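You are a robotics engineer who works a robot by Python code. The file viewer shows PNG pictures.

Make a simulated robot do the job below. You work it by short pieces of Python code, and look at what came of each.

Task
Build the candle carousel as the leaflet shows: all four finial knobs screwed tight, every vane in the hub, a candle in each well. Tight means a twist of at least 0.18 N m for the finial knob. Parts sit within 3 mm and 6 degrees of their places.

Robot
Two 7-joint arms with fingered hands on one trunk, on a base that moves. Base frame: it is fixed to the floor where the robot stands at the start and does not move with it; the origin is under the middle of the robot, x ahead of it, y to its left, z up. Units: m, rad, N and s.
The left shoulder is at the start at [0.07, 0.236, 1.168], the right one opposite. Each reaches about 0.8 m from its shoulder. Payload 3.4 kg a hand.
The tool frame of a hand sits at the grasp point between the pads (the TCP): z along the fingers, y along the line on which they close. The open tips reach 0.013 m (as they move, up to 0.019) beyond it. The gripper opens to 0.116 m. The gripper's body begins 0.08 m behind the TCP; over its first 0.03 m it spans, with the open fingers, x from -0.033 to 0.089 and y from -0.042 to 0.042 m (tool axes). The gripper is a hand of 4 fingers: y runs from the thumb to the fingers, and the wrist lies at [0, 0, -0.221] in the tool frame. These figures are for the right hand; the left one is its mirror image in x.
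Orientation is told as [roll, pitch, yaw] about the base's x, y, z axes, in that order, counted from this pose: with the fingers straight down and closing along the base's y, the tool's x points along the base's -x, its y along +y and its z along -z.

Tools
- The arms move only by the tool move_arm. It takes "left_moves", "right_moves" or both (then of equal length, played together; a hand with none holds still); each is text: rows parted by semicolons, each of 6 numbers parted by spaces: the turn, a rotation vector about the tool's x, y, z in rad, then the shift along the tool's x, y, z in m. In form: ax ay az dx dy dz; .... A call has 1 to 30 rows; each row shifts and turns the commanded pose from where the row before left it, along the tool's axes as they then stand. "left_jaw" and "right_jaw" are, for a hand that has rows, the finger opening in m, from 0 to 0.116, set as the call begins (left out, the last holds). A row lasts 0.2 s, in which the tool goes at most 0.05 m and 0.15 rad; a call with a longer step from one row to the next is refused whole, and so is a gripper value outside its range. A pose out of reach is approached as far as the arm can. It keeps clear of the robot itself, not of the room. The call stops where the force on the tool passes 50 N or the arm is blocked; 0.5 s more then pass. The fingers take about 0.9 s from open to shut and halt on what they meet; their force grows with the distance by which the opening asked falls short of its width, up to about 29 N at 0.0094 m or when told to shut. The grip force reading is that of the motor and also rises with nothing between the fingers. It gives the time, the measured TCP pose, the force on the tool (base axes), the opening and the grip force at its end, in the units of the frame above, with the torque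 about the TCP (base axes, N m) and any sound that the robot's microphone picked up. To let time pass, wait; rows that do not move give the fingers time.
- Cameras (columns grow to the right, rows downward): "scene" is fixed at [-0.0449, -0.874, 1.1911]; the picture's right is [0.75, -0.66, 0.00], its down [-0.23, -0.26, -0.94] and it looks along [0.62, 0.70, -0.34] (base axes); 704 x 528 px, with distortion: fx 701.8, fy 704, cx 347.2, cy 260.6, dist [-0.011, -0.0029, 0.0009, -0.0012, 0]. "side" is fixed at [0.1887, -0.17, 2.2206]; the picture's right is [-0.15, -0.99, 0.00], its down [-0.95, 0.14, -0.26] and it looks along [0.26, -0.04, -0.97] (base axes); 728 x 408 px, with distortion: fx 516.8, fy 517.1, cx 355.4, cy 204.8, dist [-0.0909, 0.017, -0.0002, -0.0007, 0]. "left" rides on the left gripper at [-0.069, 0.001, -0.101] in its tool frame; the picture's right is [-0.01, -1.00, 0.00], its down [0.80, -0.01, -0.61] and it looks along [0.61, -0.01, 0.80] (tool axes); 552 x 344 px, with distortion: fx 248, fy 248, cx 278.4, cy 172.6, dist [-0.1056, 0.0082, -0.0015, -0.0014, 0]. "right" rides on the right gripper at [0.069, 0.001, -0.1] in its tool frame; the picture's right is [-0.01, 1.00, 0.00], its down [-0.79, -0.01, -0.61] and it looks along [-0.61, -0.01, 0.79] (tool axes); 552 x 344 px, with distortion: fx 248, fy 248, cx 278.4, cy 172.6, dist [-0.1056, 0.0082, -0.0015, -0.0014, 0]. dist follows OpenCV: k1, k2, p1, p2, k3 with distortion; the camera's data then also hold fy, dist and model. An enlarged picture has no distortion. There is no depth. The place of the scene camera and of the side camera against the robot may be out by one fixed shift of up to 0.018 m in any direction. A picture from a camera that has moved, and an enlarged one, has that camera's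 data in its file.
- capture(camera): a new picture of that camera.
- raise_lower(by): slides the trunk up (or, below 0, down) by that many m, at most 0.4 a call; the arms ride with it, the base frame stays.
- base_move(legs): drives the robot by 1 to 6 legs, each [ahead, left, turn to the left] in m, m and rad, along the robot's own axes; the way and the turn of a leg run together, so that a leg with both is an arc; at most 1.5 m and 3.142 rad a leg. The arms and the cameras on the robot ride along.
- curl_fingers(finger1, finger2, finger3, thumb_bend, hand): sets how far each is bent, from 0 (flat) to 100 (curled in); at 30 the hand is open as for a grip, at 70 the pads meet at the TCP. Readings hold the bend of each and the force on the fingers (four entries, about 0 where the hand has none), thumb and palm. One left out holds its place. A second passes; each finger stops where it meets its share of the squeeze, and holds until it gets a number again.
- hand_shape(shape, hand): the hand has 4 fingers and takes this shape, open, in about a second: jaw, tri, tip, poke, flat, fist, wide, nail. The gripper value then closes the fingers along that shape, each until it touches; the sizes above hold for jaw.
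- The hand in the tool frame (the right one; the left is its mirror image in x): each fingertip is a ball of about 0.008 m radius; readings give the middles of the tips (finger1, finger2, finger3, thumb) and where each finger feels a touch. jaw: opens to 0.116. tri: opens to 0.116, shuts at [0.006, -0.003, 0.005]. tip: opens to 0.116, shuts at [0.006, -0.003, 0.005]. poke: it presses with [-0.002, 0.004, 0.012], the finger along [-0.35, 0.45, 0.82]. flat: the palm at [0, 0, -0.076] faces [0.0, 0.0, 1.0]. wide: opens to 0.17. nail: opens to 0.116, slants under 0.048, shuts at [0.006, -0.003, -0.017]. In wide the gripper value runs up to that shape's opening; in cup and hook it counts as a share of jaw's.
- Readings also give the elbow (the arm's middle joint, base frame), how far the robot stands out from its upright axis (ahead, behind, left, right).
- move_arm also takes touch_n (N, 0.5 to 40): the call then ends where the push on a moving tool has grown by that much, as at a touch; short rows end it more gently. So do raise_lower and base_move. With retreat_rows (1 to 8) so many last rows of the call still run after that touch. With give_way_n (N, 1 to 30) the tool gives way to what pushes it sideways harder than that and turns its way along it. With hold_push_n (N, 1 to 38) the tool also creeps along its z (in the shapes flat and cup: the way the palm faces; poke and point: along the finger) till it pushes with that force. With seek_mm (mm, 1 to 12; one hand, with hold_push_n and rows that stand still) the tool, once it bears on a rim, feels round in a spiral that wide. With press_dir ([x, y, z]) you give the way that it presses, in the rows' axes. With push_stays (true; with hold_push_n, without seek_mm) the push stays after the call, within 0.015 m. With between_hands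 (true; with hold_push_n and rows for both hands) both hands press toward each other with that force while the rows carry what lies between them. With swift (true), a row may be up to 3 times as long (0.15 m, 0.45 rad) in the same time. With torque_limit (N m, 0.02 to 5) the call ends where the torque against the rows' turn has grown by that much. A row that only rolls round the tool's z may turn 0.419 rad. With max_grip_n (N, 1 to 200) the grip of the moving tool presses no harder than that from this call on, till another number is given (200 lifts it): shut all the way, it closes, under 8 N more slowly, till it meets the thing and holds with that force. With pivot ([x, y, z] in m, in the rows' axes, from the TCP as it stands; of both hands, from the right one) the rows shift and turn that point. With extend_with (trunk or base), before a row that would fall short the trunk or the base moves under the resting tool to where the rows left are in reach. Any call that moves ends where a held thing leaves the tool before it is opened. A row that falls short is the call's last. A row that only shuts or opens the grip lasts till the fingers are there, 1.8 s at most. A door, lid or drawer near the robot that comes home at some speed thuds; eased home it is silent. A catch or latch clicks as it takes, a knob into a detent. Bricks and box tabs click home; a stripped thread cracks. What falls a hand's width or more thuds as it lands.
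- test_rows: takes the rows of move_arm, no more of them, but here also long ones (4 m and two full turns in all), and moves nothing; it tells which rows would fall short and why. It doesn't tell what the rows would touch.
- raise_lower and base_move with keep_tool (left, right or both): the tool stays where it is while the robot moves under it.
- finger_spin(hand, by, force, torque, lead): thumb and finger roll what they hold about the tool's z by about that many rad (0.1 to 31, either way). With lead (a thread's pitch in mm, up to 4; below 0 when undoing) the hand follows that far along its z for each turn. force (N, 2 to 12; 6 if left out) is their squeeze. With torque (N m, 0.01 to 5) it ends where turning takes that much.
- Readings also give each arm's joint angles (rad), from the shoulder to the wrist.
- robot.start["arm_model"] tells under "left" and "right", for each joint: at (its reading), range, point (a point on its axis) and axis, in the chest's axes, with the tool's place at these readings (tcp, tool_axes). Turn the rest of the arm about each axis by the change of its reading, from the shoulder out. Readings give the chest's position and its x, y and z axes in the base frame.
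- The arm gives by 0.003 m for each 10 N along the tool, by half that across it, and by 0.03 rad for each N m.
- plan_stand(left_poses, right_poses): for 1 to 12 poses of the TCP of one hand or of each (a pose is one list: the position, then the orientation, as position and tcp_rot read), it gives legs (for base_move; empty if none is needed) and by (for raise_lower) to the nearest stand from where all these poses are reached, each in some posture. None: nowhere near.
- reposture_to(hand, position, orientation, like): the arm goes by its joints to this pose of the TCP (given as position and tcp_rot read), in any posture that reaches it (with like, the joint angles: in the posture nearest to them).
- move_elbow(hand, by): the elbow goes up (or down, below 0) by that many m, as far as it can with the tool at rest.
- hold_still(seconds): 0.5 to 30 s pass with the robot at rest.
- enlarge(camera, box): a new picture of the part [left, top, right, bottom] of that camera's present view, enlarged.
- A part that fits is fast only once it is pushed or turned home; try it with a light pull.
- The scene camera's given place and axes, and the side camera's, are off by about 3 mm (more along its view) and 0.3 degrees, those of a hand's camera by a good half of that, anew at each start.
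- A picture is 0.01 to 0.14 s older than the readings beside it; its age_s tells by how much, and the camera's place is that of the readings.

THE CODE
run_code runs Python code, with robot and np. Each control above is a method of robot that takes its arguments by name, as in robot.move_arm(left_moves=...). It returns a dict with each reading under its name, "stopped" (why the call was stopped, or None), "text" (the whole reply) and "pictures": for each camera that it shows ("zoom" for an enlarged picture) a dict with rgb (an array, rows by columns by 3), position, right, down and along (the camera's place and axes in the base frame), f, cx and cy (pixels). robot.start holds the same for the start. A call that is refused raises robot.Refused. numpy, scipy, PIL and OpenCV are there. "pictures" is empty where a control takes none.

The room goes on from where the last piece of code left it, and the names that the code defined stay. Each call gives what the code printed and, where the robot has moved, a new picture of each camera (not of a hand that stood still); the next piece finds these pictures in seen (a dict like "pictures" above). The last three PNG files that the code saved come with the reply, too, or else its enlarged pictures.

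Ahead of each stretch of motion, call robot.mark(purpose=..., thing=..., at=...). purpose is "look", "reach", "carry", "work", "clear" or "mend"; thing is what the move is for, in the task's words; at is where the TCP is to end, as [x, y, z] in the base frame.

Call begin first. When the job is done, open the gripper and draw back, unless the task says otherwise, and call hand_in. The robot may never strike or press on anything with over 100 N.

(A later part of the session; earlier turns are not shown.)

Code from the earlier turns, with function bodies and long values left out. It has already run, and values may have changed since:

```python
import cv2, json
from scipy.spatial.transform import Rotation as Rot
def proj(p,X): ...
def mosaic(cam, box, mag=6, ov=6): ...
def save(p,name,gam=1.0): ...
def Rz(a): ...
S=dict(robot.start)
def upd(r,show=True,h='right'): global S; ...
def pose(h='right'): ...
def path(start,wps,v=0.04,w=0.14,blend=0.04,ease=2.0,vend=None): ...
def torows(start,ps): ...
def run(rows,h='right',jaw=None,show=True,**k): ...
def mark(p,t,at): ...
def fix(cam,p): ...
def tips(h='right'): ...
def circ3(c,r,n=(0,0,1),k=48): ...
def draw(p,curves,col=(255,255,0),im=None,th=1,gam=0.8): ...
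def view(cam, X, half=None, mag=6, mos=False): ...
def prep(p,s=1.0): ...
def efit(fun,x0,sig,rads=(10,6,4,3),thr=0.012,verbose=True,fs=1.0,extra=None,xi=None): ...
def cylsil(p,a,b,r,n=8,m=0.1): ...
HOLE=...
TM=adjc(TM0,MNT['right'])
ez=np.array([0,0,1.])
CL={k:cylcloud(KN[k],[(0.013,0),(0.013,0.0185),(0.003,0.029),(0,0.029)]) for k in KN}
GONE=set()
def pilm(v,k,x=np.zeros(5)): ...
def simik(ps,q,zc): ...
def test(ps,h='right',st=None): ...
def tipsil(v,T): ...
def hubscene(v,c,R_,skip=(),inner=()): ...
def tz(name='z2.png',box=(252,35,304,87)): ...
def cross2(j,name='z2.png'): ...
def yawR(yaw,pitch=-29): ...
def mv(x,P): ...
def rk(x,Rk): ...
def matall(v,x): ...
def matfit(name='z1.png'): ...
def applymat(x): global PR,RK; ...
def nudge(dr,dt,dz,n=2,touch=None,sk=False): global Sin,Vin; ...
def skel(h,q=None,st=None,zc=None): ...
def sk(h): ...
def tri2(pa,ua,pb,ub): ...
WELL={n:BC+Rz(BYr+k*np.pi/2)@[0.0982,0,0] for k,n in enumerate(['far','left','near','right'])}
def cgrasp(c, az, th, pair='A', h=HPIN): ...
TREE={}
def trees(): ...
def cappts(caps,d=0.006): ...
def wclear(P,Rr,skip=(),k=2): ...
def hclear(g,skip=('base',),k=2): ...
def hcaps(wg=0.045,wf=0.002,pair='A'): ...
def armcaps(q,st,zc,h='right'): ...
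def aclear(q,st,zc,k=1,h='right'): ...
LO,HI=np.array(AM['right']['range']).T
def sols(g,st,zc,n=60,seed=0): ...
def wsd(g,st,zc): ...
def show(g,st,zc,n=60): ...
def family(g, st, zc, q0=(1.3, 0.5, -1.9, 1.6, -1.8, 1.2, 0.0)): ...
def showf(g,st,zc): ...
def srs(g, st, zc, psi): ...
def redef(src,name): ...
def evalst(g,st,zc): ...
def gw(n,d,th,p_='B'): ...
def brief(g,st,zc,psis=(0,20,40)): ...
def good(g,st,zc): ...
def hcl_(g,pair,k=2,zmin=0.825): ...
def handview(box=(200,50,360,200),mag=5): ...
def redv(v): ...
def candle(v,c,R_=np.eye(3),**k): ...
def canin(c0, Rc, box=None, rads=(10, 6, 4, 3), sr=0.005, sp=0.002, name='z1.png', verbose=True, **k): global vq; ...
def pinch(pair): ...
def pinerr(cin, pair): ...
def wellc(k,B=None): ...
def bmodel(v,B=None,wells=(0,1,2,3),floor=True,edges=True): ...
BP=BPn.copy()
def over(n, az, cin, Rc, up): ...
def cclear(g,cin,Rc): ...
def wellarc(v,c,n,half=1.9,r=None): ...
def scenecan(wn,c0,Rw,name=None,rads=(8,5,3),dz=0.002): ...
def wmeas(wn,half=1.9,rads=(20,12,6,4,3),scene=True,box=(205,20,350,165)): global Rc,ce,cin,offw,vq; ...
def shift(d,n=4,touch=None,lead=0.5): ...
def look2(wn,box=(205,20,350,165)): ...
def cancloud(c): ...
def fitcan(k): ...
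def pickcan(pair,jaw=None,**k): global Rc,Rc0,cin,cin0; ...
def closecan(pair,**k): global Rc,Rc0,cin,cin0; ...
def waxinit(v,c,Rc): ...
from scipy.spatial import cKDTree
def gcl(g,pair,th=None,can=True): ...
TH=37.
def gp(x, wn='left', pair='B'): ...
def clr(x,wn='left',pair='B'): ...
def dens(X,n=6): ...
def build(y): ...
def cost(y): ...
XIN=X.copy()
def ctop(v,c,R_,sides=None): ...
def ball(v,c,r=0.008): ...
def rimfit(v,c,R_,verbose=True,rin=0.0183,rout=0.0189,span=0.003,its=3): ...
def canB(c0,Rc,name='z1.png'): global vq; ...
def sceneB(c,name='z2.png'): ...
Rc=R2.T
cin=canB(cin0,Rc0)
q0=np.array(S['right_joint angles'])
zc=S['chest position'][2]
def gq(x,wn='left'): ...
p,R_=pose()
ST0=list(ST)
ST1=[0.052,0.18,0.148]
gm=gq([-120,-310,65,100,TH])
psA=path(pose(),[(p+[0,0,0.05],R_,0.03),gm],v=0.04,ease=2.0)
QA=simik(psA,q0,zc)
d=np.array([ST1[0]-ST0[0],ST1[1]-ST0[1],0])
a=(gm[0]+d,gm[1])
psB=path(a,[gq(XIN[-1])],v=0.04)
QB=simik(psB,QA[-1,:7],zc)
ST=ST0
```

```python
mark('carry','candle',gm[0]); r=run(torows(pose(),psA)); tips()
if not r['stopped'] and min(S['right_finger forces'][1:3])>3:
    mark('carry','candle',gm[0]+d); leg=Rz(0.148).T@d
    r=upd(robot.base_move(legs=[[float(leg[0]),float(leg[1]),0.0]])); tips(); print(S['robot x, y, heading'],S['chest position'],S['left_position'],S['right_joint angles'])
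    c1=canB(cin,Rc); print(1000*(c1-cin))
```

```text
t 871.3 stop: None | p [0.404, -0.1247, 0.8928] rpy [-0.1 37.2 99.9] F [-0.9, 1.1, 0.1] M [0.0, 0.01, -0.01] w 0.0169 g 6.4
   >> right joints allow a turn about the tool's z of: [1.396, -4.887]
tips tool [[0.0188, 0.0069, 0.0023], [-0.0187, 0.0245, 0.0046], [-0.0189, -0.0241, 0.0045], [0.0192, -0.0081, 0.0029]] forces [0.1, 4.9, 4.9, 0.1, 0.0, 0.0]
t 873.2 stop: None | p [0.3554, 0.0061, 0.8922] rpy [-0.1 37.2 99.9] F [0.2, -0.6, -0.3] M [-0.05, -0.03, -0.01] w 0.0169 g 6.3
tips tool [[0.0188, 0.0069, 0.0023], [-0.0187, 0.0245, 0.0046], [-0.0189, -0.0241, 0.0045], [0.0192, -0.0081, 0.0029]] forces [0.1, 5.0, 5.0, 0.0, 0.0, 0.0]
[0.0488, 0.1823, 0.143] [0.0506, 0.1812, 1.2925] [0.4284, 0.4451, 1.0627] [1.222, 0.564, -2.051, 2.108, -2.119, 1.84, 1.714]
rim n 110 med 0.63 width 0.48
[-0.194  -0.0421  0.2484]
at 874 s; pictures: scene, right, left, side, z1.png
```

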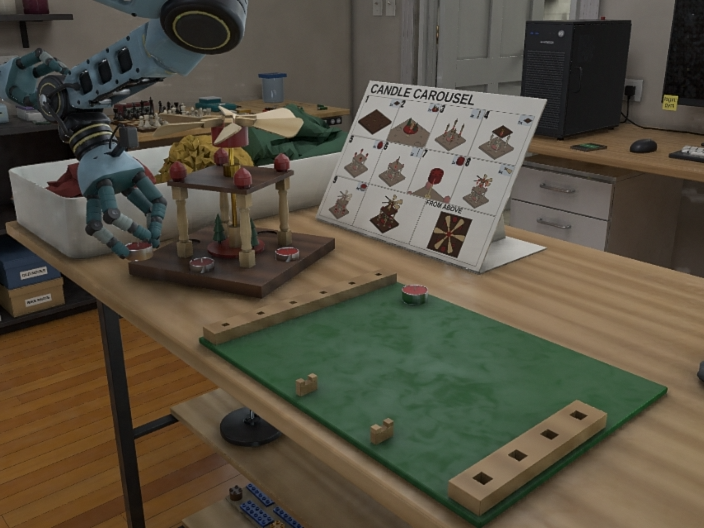

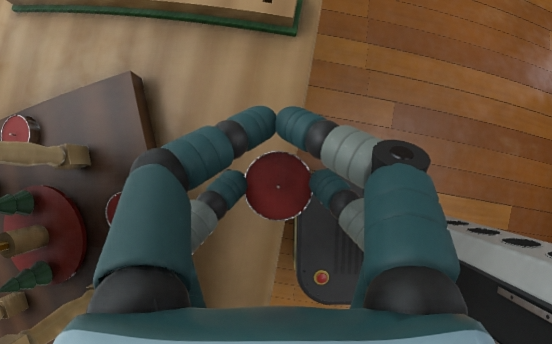

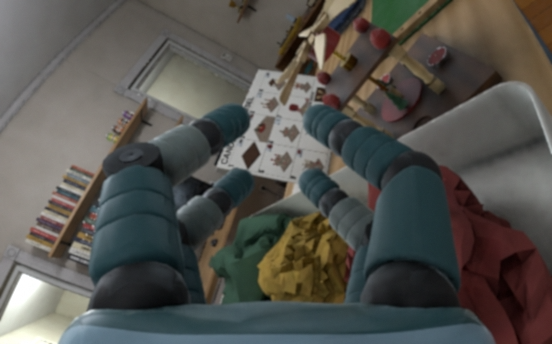

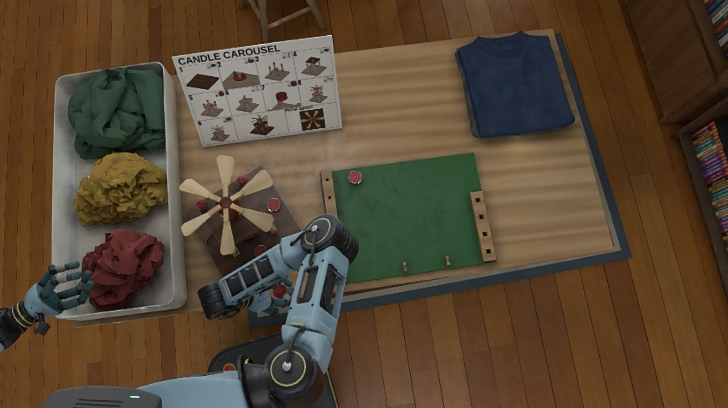

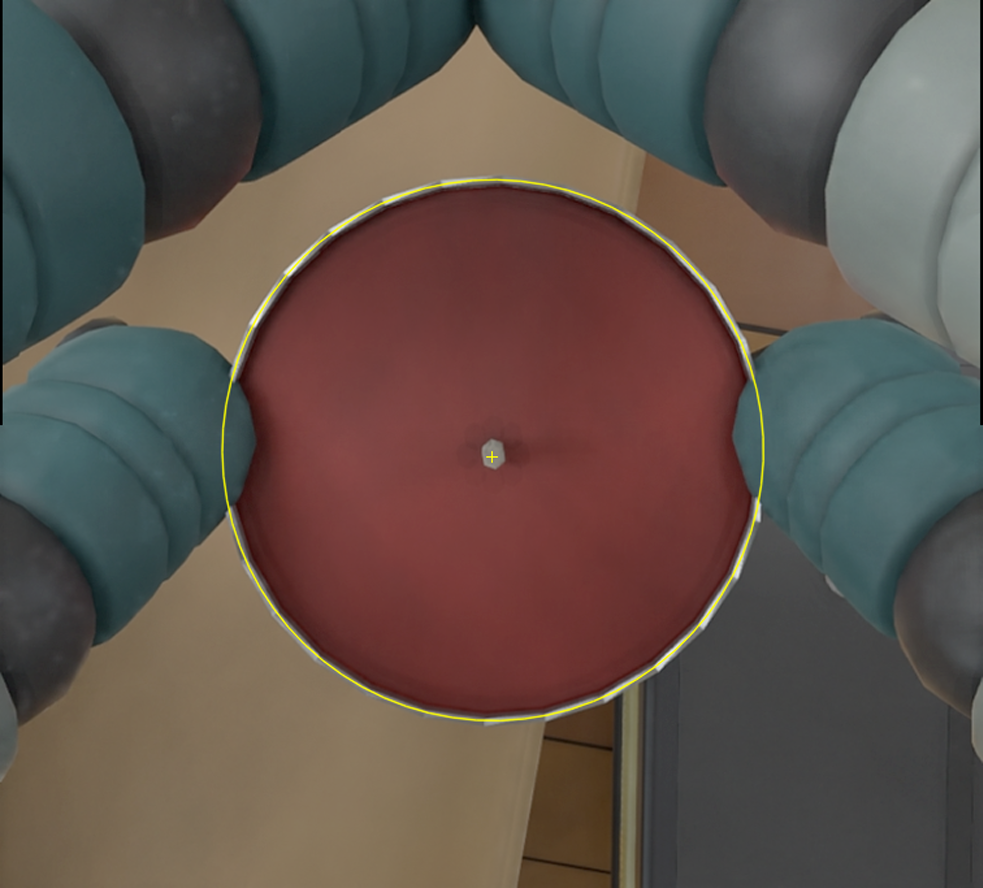

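```python
print(S['chest axes']); q0=np.array(S['right_joint angles']); zc=S['chest position'][2]
ST=[S['chest position'][0],S['chest position'][1],float(np.arctan2(S['chest axes'][0][1],S['chest axes'][0][0]))]; print(ST)
p,R_=pose(); o=skel('right',q0,ST,zc); print(1000*(o[0]-p),np.degrees(Rot.from_matrix(o[1]@R_.T).as_rotvec()))
cin=c1
cw=p+R_@cin; v=view('scene',cw+[0,0,0.008],half=(30,24)); prep(v)
r_=np.cross(cw-v['position'],ez); r_/=np.linalg.norm(r_)
xc=efit(lambda x:[(v,candle(v,cw+x[0]*r_+x[1]*ez,R_@Rc,wick=False))],[0,0],[0.003,0.003],rads=(16,8,5,3)); print(r_,1000*xc)
save(cv2.resize(draw(v,candle(v,cw+xc[0]*r_+xc[1]*ez,R_@Rc),gam=0.6),None,fx=2,fy=2,interpolation=cv2.INTER_CUBIC),'z2.png')
vh=fix('right',mosaic('right',[0,0,330,330],mag=3)); prep(vh)
save(draw(vh,bmodel(vh,floor=False)+[c for k in range(4) for c in pilm(vh,k)],gam=0.6),'z1.png')
```

```text
[[0.9889, 0.1483, -0.0018], [-0.1483, 0.9889, -0.0021], [0.0015, 0.0023, 1.0]]
[0.0506, 0.1812, 0.14885533338504275]
[-2.2312  0.9882  2.2239] [ 0.0769 -0.2672 -0.0039]
fit n 82 med|r| 1.02 inl 0.7 x [-0.0023 -0.0023] sd [0.0001 0.0001]
[ 0.9129 -0.4081  0.    ] [-2.3352 -2.3052]
Traceback (most recent call last):
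  File "code422", line 10, in <module>
    save(draw(vh,bmodel(vh,floor=False)+[c for k in range(4) for c in pilm(vh,k)],gam=0.6),'z1.png')
                                                                      ~~~~^^^^^^
  File "code131", line 13, in pilm
    def pilm(v,k,x=np.zeros(5)): return pillar(v,HOLE[k]+x[:3],Rxyz(np.r_[x[3:],0],BY),PP)
                                                 ~~~~^^^
KeyError: 0
at 878 s; pictures: z2.png
```

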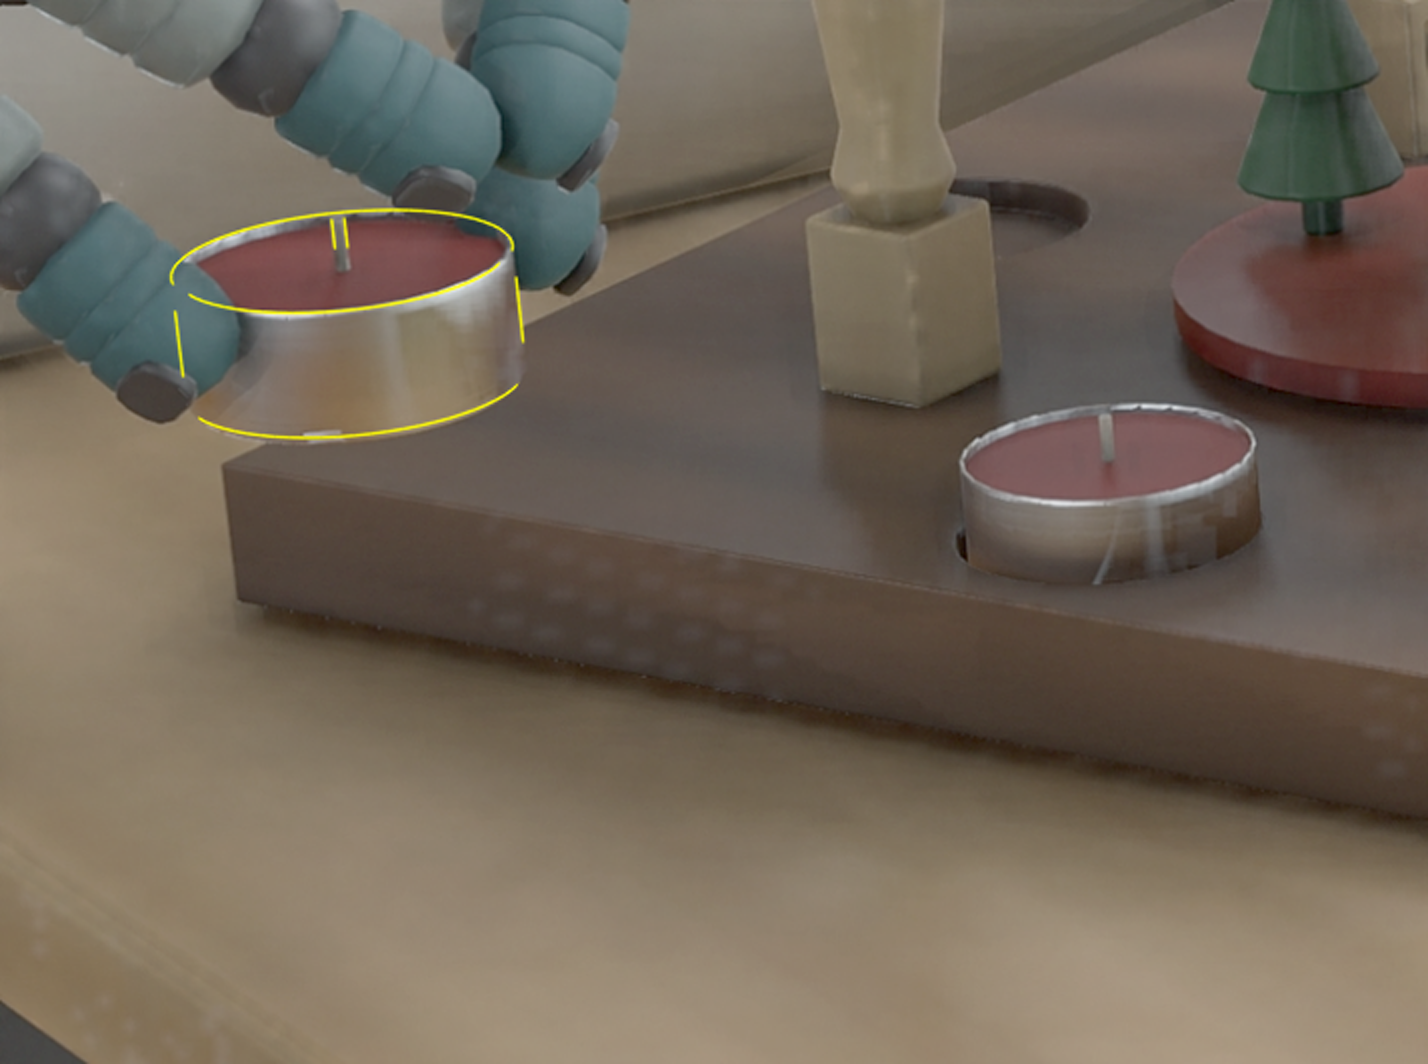

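```python
print(list(HOLE.keys()))
def shv(v,x): w=dict(v); w['position']=v['position']+x; return w
def bsh(x): B=np.array(BP,float); B[:3]-=x; return B
x=efit(lambda x:[(vh,bmodel(vh,bsh(x),wells=(),floor=False))],[-2e-3,0,-2.3e-3],[0.003,0.003,0.0005],rads=(10,6,4,3)); print(1000*x)
save(draw(vh,bmodel(vh,bsh(x),floor=False)+[c-x for k in HOLE for c in pilm(vh,k)],gam=0.6),'z1.png')
offw=np.array(x)
def gqo(x,wn='left'): g=gq(x,wn); return (g[0]-offw,g[1])
psB=path(pose(),[gqo([-140,-12,50,146,TH])+(0.05,),gqo([-72,3,30,144,TH])],v=0.035,ease=2.0); QB=simik(psB,q0,zc)
for g,q in zip(psB,QB): gg=(g[0]+offw,g[1]); print(np.round(g[0],3),hcl_(gg,'B'),cclear(gg,cin,Rc),aclear(q[:7],ST,zc),np.round(q,2))
rest=[gqo(x) for x in dens(XIN[2::-1],3)]+[gqo([0,0,-3,145,TH])]
print(test(psB+rest))
```

```text
['A', 'B', 'C', 'D']
fit n 44 med|r| 0.33 inl 0.93 x [-0.003   0.0025 -0.0022] sd [0.0002 0.0001 0.0003]
[-2.9933  2.4986 -2.2033]
[0.358 0.015 0.892] [('m3', 66), ('table', 84)] [('table', 81)] [('m3', 68)] [ 1.22  0.53 -2.05  2.08 -2.13  1.84  1.68  0.  ]
[0.362 0.033 0.89 ] [('m3', 66), ('deck', 76)] [('table', 80)] [('m3', 76)] [ 1.22  0.46 -2.06  2.06 -2.14  1.84  1.64  0.  ]
[0.369 0.061 0.888] [('m3', 60), ('deck', 64)] [('table', 78)] [('m3', 78)] [ 1.23  0.37 -2.07  2.02 -2.17  1.84  1.56  0.  ]
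[0.376 0.088 0.886] [('m3', 50), ('deck', 58)] [('base', 68)] [('m3', 79)] [ 1.24  0.28 -2.08  1.97 -2.2   1.83  1.48  0.  ]
[0.383 0.115 0.884] [('m3', 44), ('deck', 47)] [('base', 59)] [('m3', 81)] [ 1.25  0.2  -2.1   1.93 -2.23  1.81  1.39  0.  ]
[0.391 0.143 0.882] [('m3', 42), ('deck', 51)] [('base', 52)] [('m3', 83)] [ 1.26  0.13 -2.11  1.88 -2.26  1.77  1.3   0.  ]
[0.408 0.17  0.877] [('tub', 38), ('m3', 42)] [('base', 47)] [('m3', 83)] [ 1.27  0.07 -2.12  1.8  -2.29  1.71  1.18  0.  ]
[0.435 0.183 0.869] [('tub', 25), ('pillars', 33)] [('base', 39)] [('tub', 69)] [ 1.28  0.05 -2.12  1.69 -2.3   1.64  1.09  0.  ]
[0.455 0.188 0.863] [('tub', 20), ('pillars', 24)] [('base', 33)] [('tub', 59)] [ 1.27  0.04 -2.11  1.61 -2.29  1.6   1.04  0.  ]
[0.466 0.19  0.86 ] [('tub', 18), ('pillars', 22)] [('base', 30)] [('tub', 54)] [ 1.27  0.03 -2.11  1.56 -2.29  1.58  1.02  0.  ]
every row is in reach
right fingertips at the last pose, as now bent (base frame): [[0.545, 0.17, 0.837], [0.512, 0.172, 0.812], [0.539, 0.213, 0.813], [0.555, 0.182, 0.836]]
at 880 s; pictures: scene, side, z1.png
```

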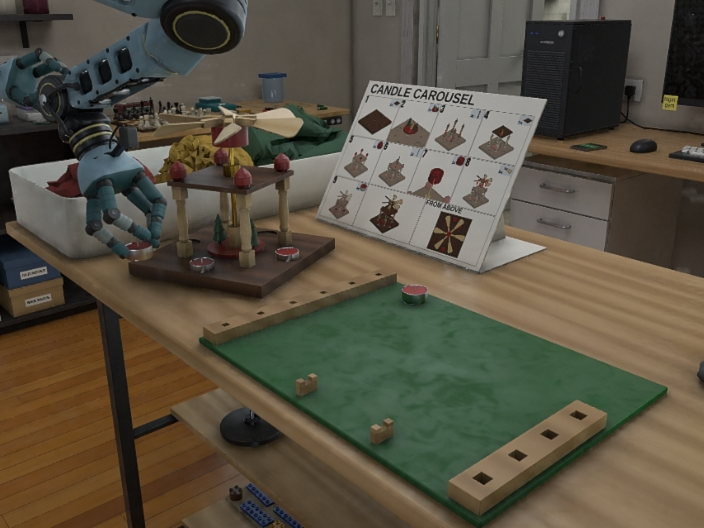

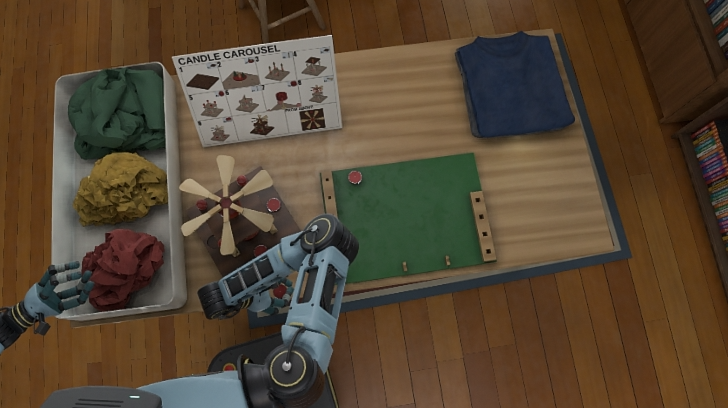

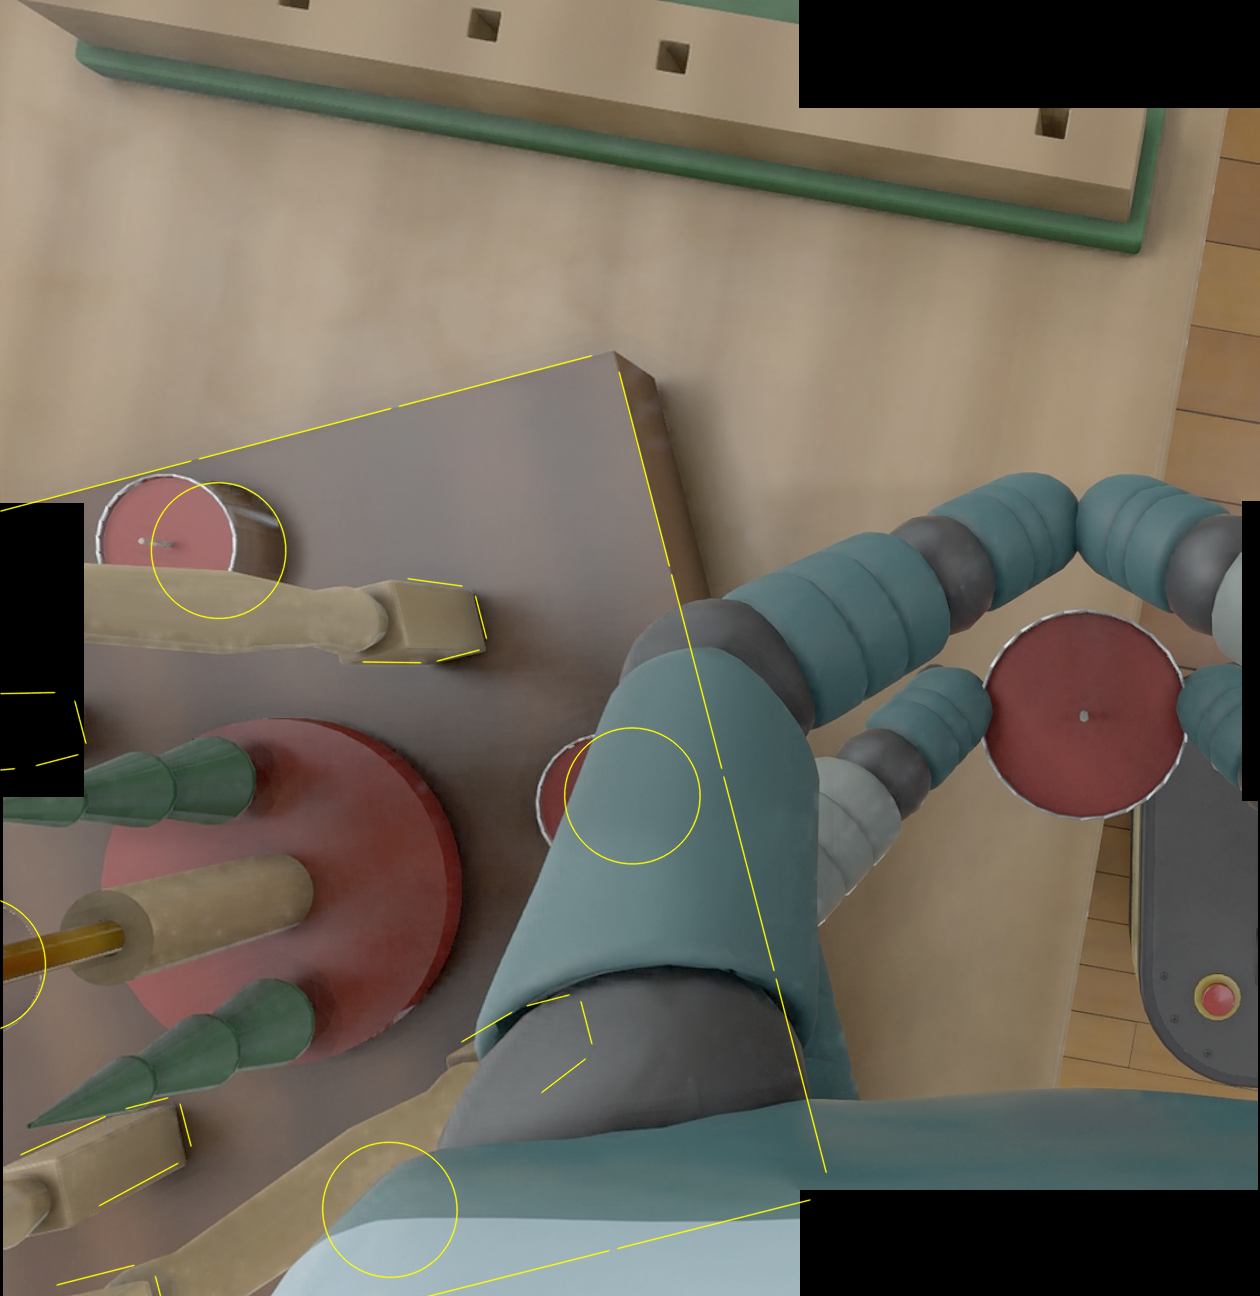

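```python
mark('carry','candle',psB[-1][0]); r=run(torows(pose(),psB)); tips(); print(S['right_joint angles'],S['chest position'],1000*(pose()[0]-psB[-1][0]))
def drawcaps(v,caps,col=(255,255,0),im=None):
    cur=[]
    for a,b,r_ in caps:
        cur+=[ball(v,a,r_),ball(v,b,r_)]
        if np.linalg.norm(a-b)>0.005: cur+=cylsil(v,a,b,r_,n=3)
    return draw(v,cur,col=col,im=im,gam=0.7)
def handshow(cam,name,half=(90,90),mag=5,pair='B',arm=True):
    p,R_=pose(); v=view(cam,p+offw+R_@[0,0,-0.1],half=half,mag=mag); prep(v)
    caps=[(p+offw+R_@a,p+offw+R_@b,r_) for a,b,r_ in hcaps(0.034,0.002,pair)]
    if arm: caps+=armcaps(np.array(S['right_joint angles']),ST,S['chest position'][2])[2:]
    save(drawcaps(v,caps),name)
handshow('scene','z2.png',half=(110,110),mag=5); handshow('side','z3.png',half=(80,70),mag=6)
vh=fix('right',mosaic('right',[100,0,400,250],mag=3)); prep(vh)
x=efit(lambda x:[(vh,bmodel(vh,bsh(x),wells=(1,),floor=False))],offw,[0.003,0.003,0.001],rads=(10,6,4,3)); print(1000*x)
save(draw(vh,bmodel(vh,bsh(x),floor=False)+[c-x for k in HOLE for c in pilm(vh,k)],gam=0.6),'z1.png')
```

```text
t 882.8 stop: None | p [0.4644, 0.1882, 0.8602] rpy [ -0.2  36.9 143.6] F [0.2, -0.4, 0.2] M [0.02, 0.0, 0.01] w 0.0168 g 6.0
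   >> right joints allow a turn about the tool's z of: [2.269, -4.189]
tips tool [[0.0188, 0.0069, 0.0023], [-0.0187, 0.0245, 0.0046], [-0.0189, -0.0241, 0.0045], [0.0192, -0.0081, 0.0029]] forces [0.0, 5.0, 5.0, 0.0, 0.1, 0.0]
[1.267, 0.033, -2.107, 1.574, -2.295, 1.592, 1.026] [0.0501, 0.18, 1.2927] [-1.1256 -1.6876  0.5091]
fit n 74 med|r| 0.44 inl 0.85 x [-0.0016  0.0015 -0.0029] sd [0.0001 0.0001 0.0002]
[-1.6249  1.4903 -2.9254]
at 888 s; pictures: scene, right, side, z2.png, z3.png, z1.png
```

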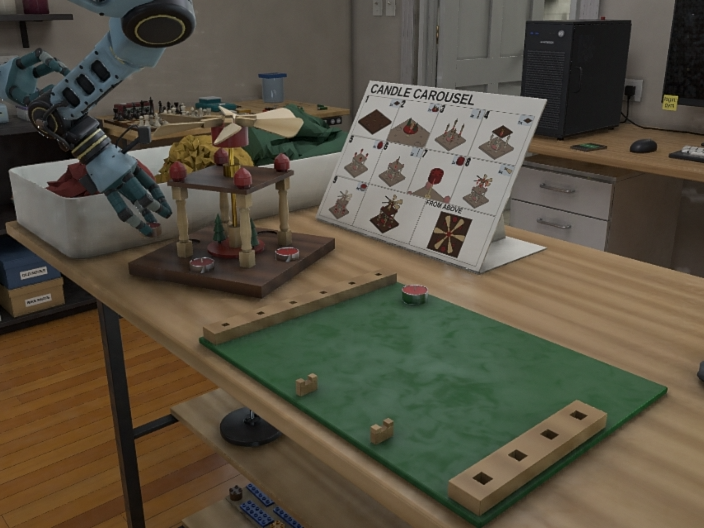

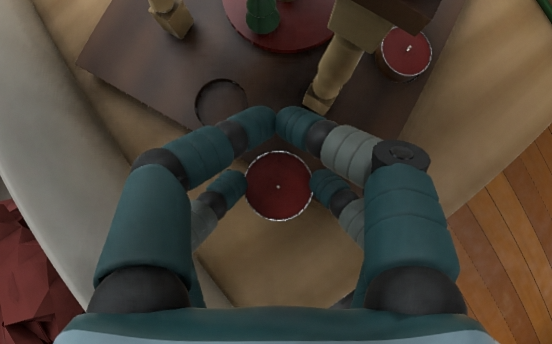

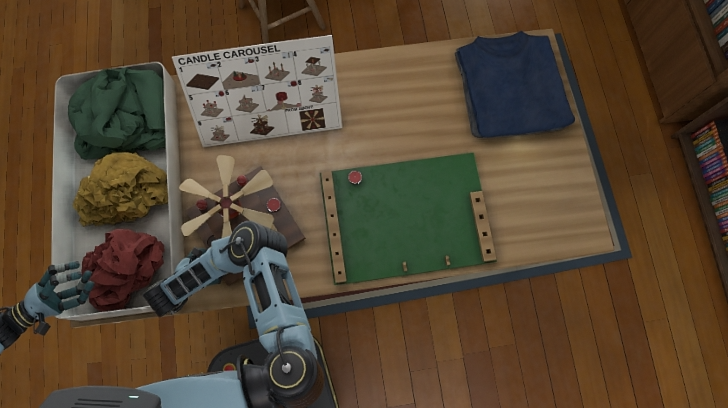

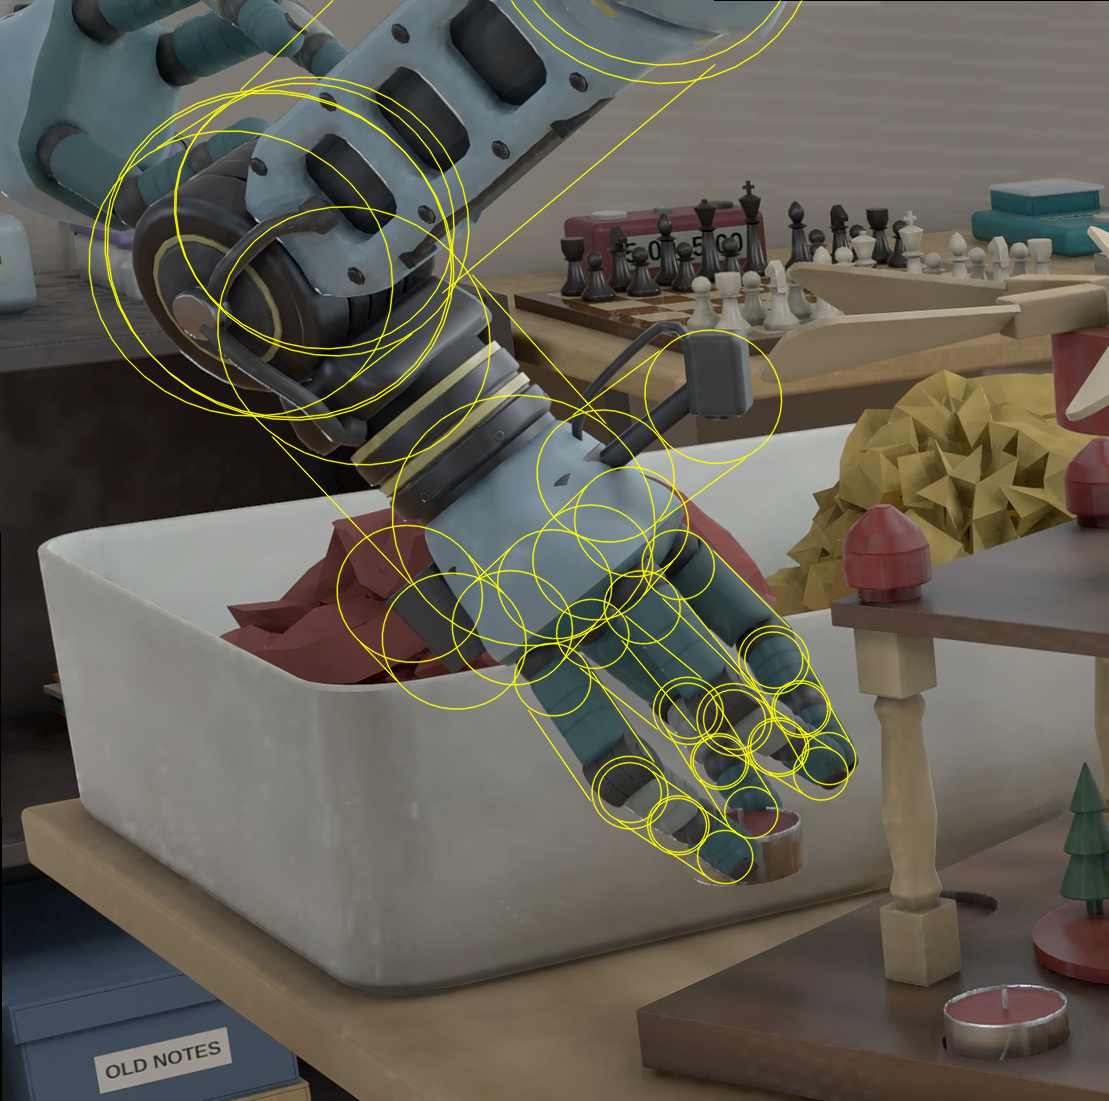

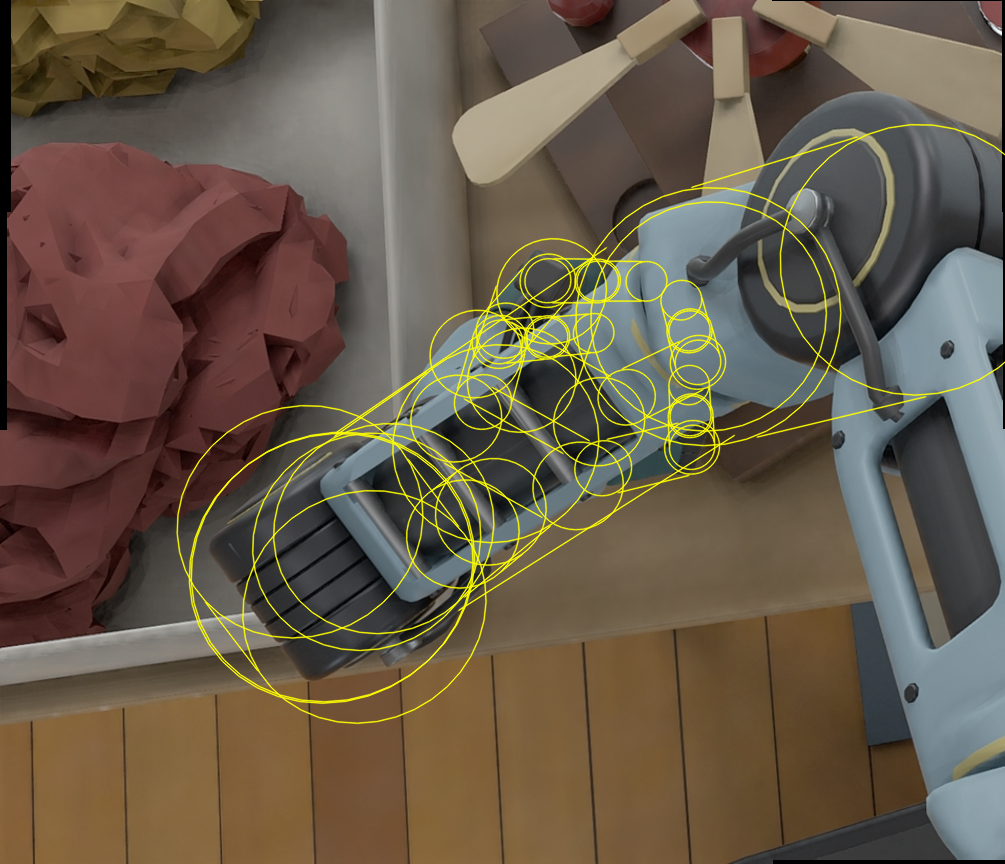

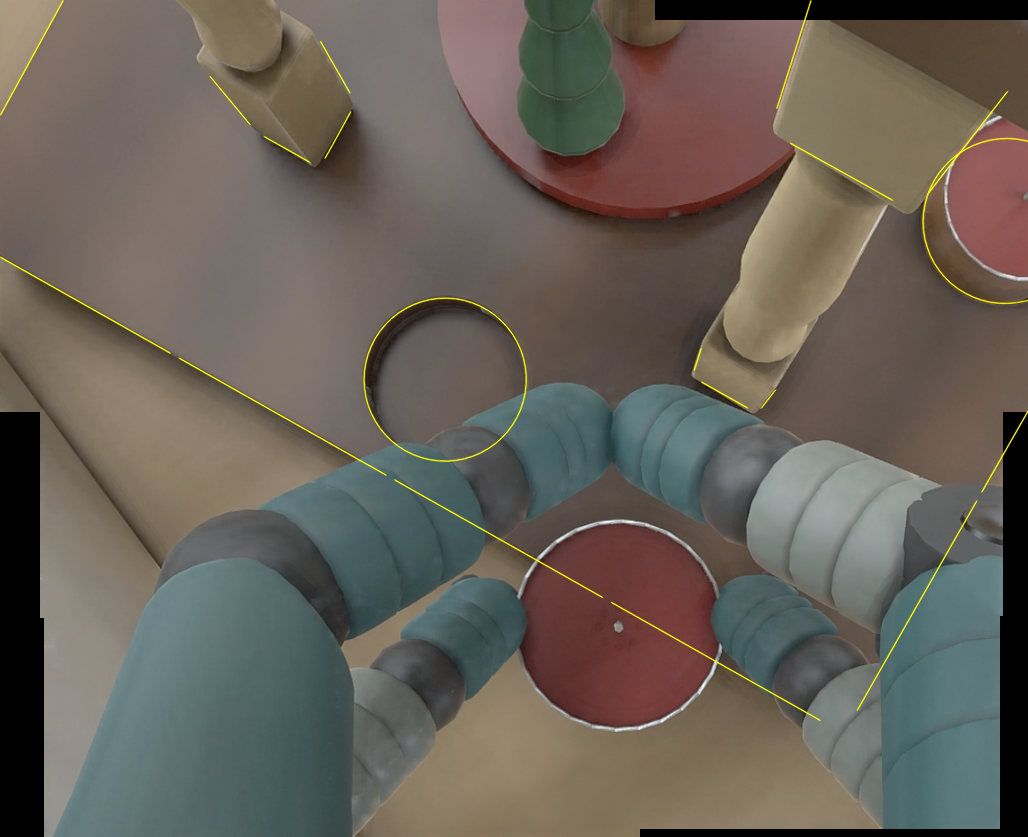

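```python
offw=np.array(x); p,R_=pose()
cb=np.array([[a,b,c] for a in(-1,1) for b in(-1,1) for c in(0,1)],float)
CB=TM['position']+cb[:,:1]*0.0105*TM['right']+cb[:,1:2]*0.0105*TM['down']-(0.001+cb[:,2:]*0.026)*TM['along']
v=view('scene',np.array([0.48,0.17,0.99]),half=(58,44)); prep(v)
im=draw(v,[[c] for c in p+offw+CB@R_.T],gam=0.7)
for n,col in (('m2',(255,0,0)),('m3',(0,255,0)),('knobs',(0,255,255))):
    for u in proj(v,CL[n]): cv2.circle(im,(int(u[0]),int(u[1])),1,col,-1)
save(cv2.resize(im,None,fx=1.5,fy=1.5,interpolation=cv2.INTER_CUBIC),'z1.png')
x0=1000*(p+offw+R_@cin-WELL['left']); print(x0)
XP=np.array([[x0[0],x0[1],x0[2],143.6,TH],[-48,9,23,144,TH],[-22,10,17,145,TH],[-4,4,10,145,TH],[0,0,7,145,TH],[0,0,-3,145,TH]])
for x_ in dens(XP,3):
    g=gq(x_); P=g[0]+CB@g[1].T; print(np.round(x_[:3],1),hcl_(g,'B',3),'cam',wclear(P,np.zeros(8),k=2),round(P[:,2].max(),3),cclear(g,cin,Rc))
```

```text
[-71.7251   0.3017  29.7736]
[-71.7   0.3  29.8] [('pillars', 20), ('tub', 21), ('deck', 32)] cam [('m2', 32), ('m3', 42)] 1.006 [('base', 30)]
[-63.8   3.2  27.5] [('tub', 18), ('pillars', 19), ('deck', 29)] cam [('m2', 28), ('knobs', 44)] 1.004 [('base', 27)]
[-55.9   6.1  25.3] [('tub', 15), ('pillars', 19), ('m2', 27)] cam [('m2', 26), ('knobs', 43)] 1.002 [('base', 25)]
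[-48.   9.  23.] [('tub', 12), ('pillars', 18), ('m2', 25)] cam [('m2', 23), ('knobs', 44)] 1.0 [('base', 23)]
[-39.3   9.3  21. ] [('tub', 12), ('pillars', 15), ('m2', 23)] cam [('m2', 21), ('knobs', 44)] 0.998 [('base', 21)]
[-30.7   9.7  19. ] [('tub', 11), ('pillars', 11), ('m2', 21)] cam [('m2', 19), ('knobs', 45)] 0.996 [('base', 19)]
[-22.  10.  17.] [('pillars', 10), ('tub', 10), ('m2', 18)] cam [('m2', 17), ('deck', 43)] 0.994 [('base', 17)]
[-16.    8.   14.7] [('pillars', 9), ('tub', 11), ('m2', 18)] cam [('m2', 17), ('deck', 39)] 0.991 [('base', 15)]
[-10.    6.   12.3] [('pillars', 10), ('tub', 12), ('m2', 18)] cam [('m2', 18), ('deck', 35)] 0.989 [('base', 12)]
[-4.  4. 10.] [('pillars', 13), ('tub', 13), ('trees', 19)] cam [('m2', 21), ('deck', 32)] 0.987 [('base', 10)]
[-2.7  2.7  9. ] [('pillars', 13), ('tub', 14), ('trees', 17)] cam [('m2', 22), ('deck', 31)] 0.986 [('base', 9)]
[-1.3  1.3  8. ] [('pillars', 13), ('tub', 15), ('trees', 15)] cam [('m2', 22), ('deck', 29)] 0.985 [('base', 8)]
[0. 0. 7.] [('pillars', 11), ('trees', 13), ('tub', 16)] cam [('m2', 23), ('deck', 28)] 0.984 [('base', 7)]
[0.  0.  3.7] [('pillars', 11), ('trees', 14), ('tub', 14)] cam [('deck', 25), ('m2', 26)] 0.98 [('base', 4)]
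[0.  0.  0.3] [('pillars', 11), ('tub', 13), ('deck', 13)] cam [('deck', 22), ('m2', 30)] 0.977 [('base', 0)]
[ 0.  0. -3.] [('deck', 11), ('pillars', 11), ('tub', 12)] cam [('deck', 18), ('m2', 33)] 0.974 [('base', 3)]
at 890 s; pictures: z1.png
```

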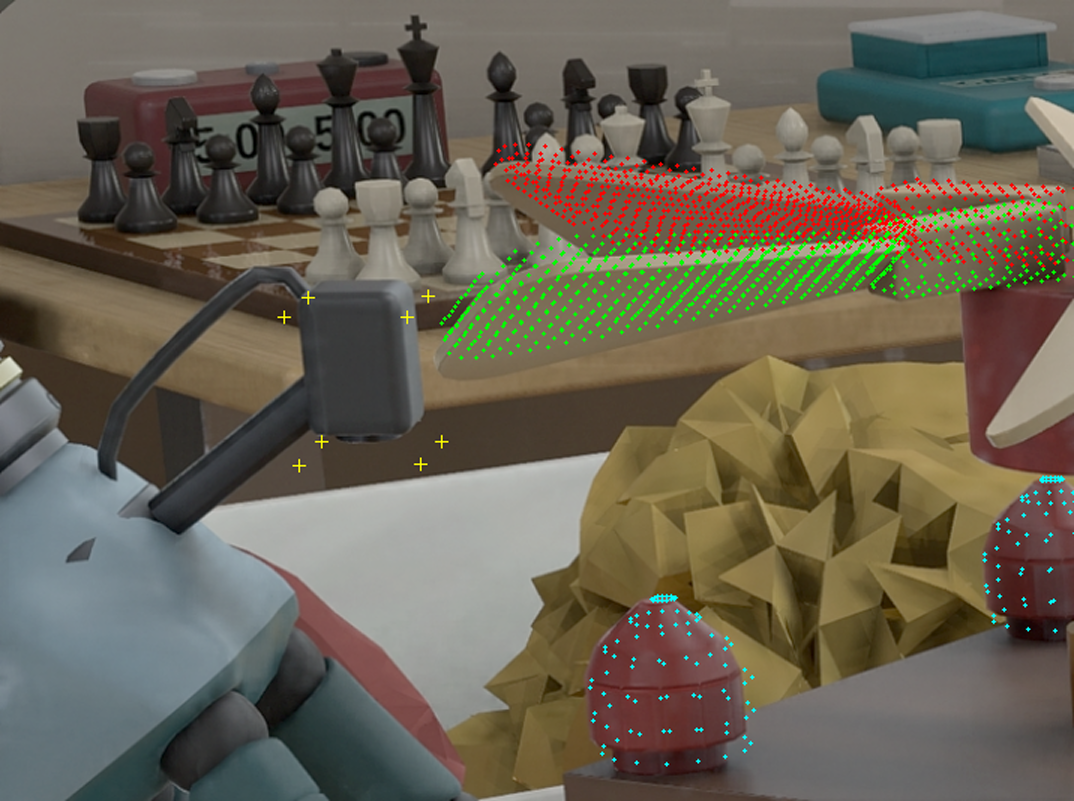

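```python
wps=[gqo(x_)+(0.012,) for x_ in ([-48,10,21,144,TH],[-22,11.5,15,145,TH],[-5,5,9.5,145,TH])]+[gqo([0,0,7,145,TH])]
ps=path(pose(),wps,v=0.0065,ease=1.5); print(len(ps),min(hcl_((g[0]+offw,g[1]),'B',1)[0][::-1] for g in ps))
mark('carry','candle',gqo([0,0,-2.5,145,TH])[0]); r=run(torows(pose(),ps),touch_n=3); tips(); print(1000*(pose()[0]-ps[-1][0]))
c1=canB(cin,Rc,'z3.png'); print('in hand',1000*(c1-cin))
vh=fix('right',mosaic('right',[60,0,500,300],mag=3)); prep(vh)
save(draw(vh,bmodel(vh,bsh(offw),floor=False)+[c-offw for k in HOLE for c in pilm(vh,k)],gam=0.6),'z1.png')
v=view('scene',WELL['left']+[0,0,0.02],half=(30,24)); prep(v); p,R_=pose()
save(cv2.resize(draw(v,candle(v,p+offw+R_@cin,R_@Rc),col=(0,255,255),im=draw(v,[circ3(WELL['left'],BP[6],k=60)],gam=0.6)),None,fx=1.6,fy=1.6,interpolation=cv2.INTER_CUBIC),'z2.png')
```

```text
14 (9, 'tub')
t 894.2 stop: None | p [0.536, 0.1892, 0.8377] rpy [ -0.5  36.9 144.4] F [-0.6, -0.1, 0.1] M [0.04, 0.02, 0.02] w 0.0168 g 6.1
   >> right joints allow a turn about the tool's z of: [2.443, -4.014]
tips tool [[0.0188, 0.0069, 0.0023], [-0.0187, 0.0245, 0.0046], [-0.0189, -0.0241, 0.0045], [0.0192, -0.0081, 0.0029]] forces [0.0, 4.9, 5.0, 0.1, 0.1, 0.0]
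[-0.2982  1.1155  0.287 ]
rim n 114 med 0.34 width 0.54
in hand [ 0.0162  0.0361 -0.0513]
at 899 s; pictures: scene, right, side, z3.png, z1.png, z2.png
```

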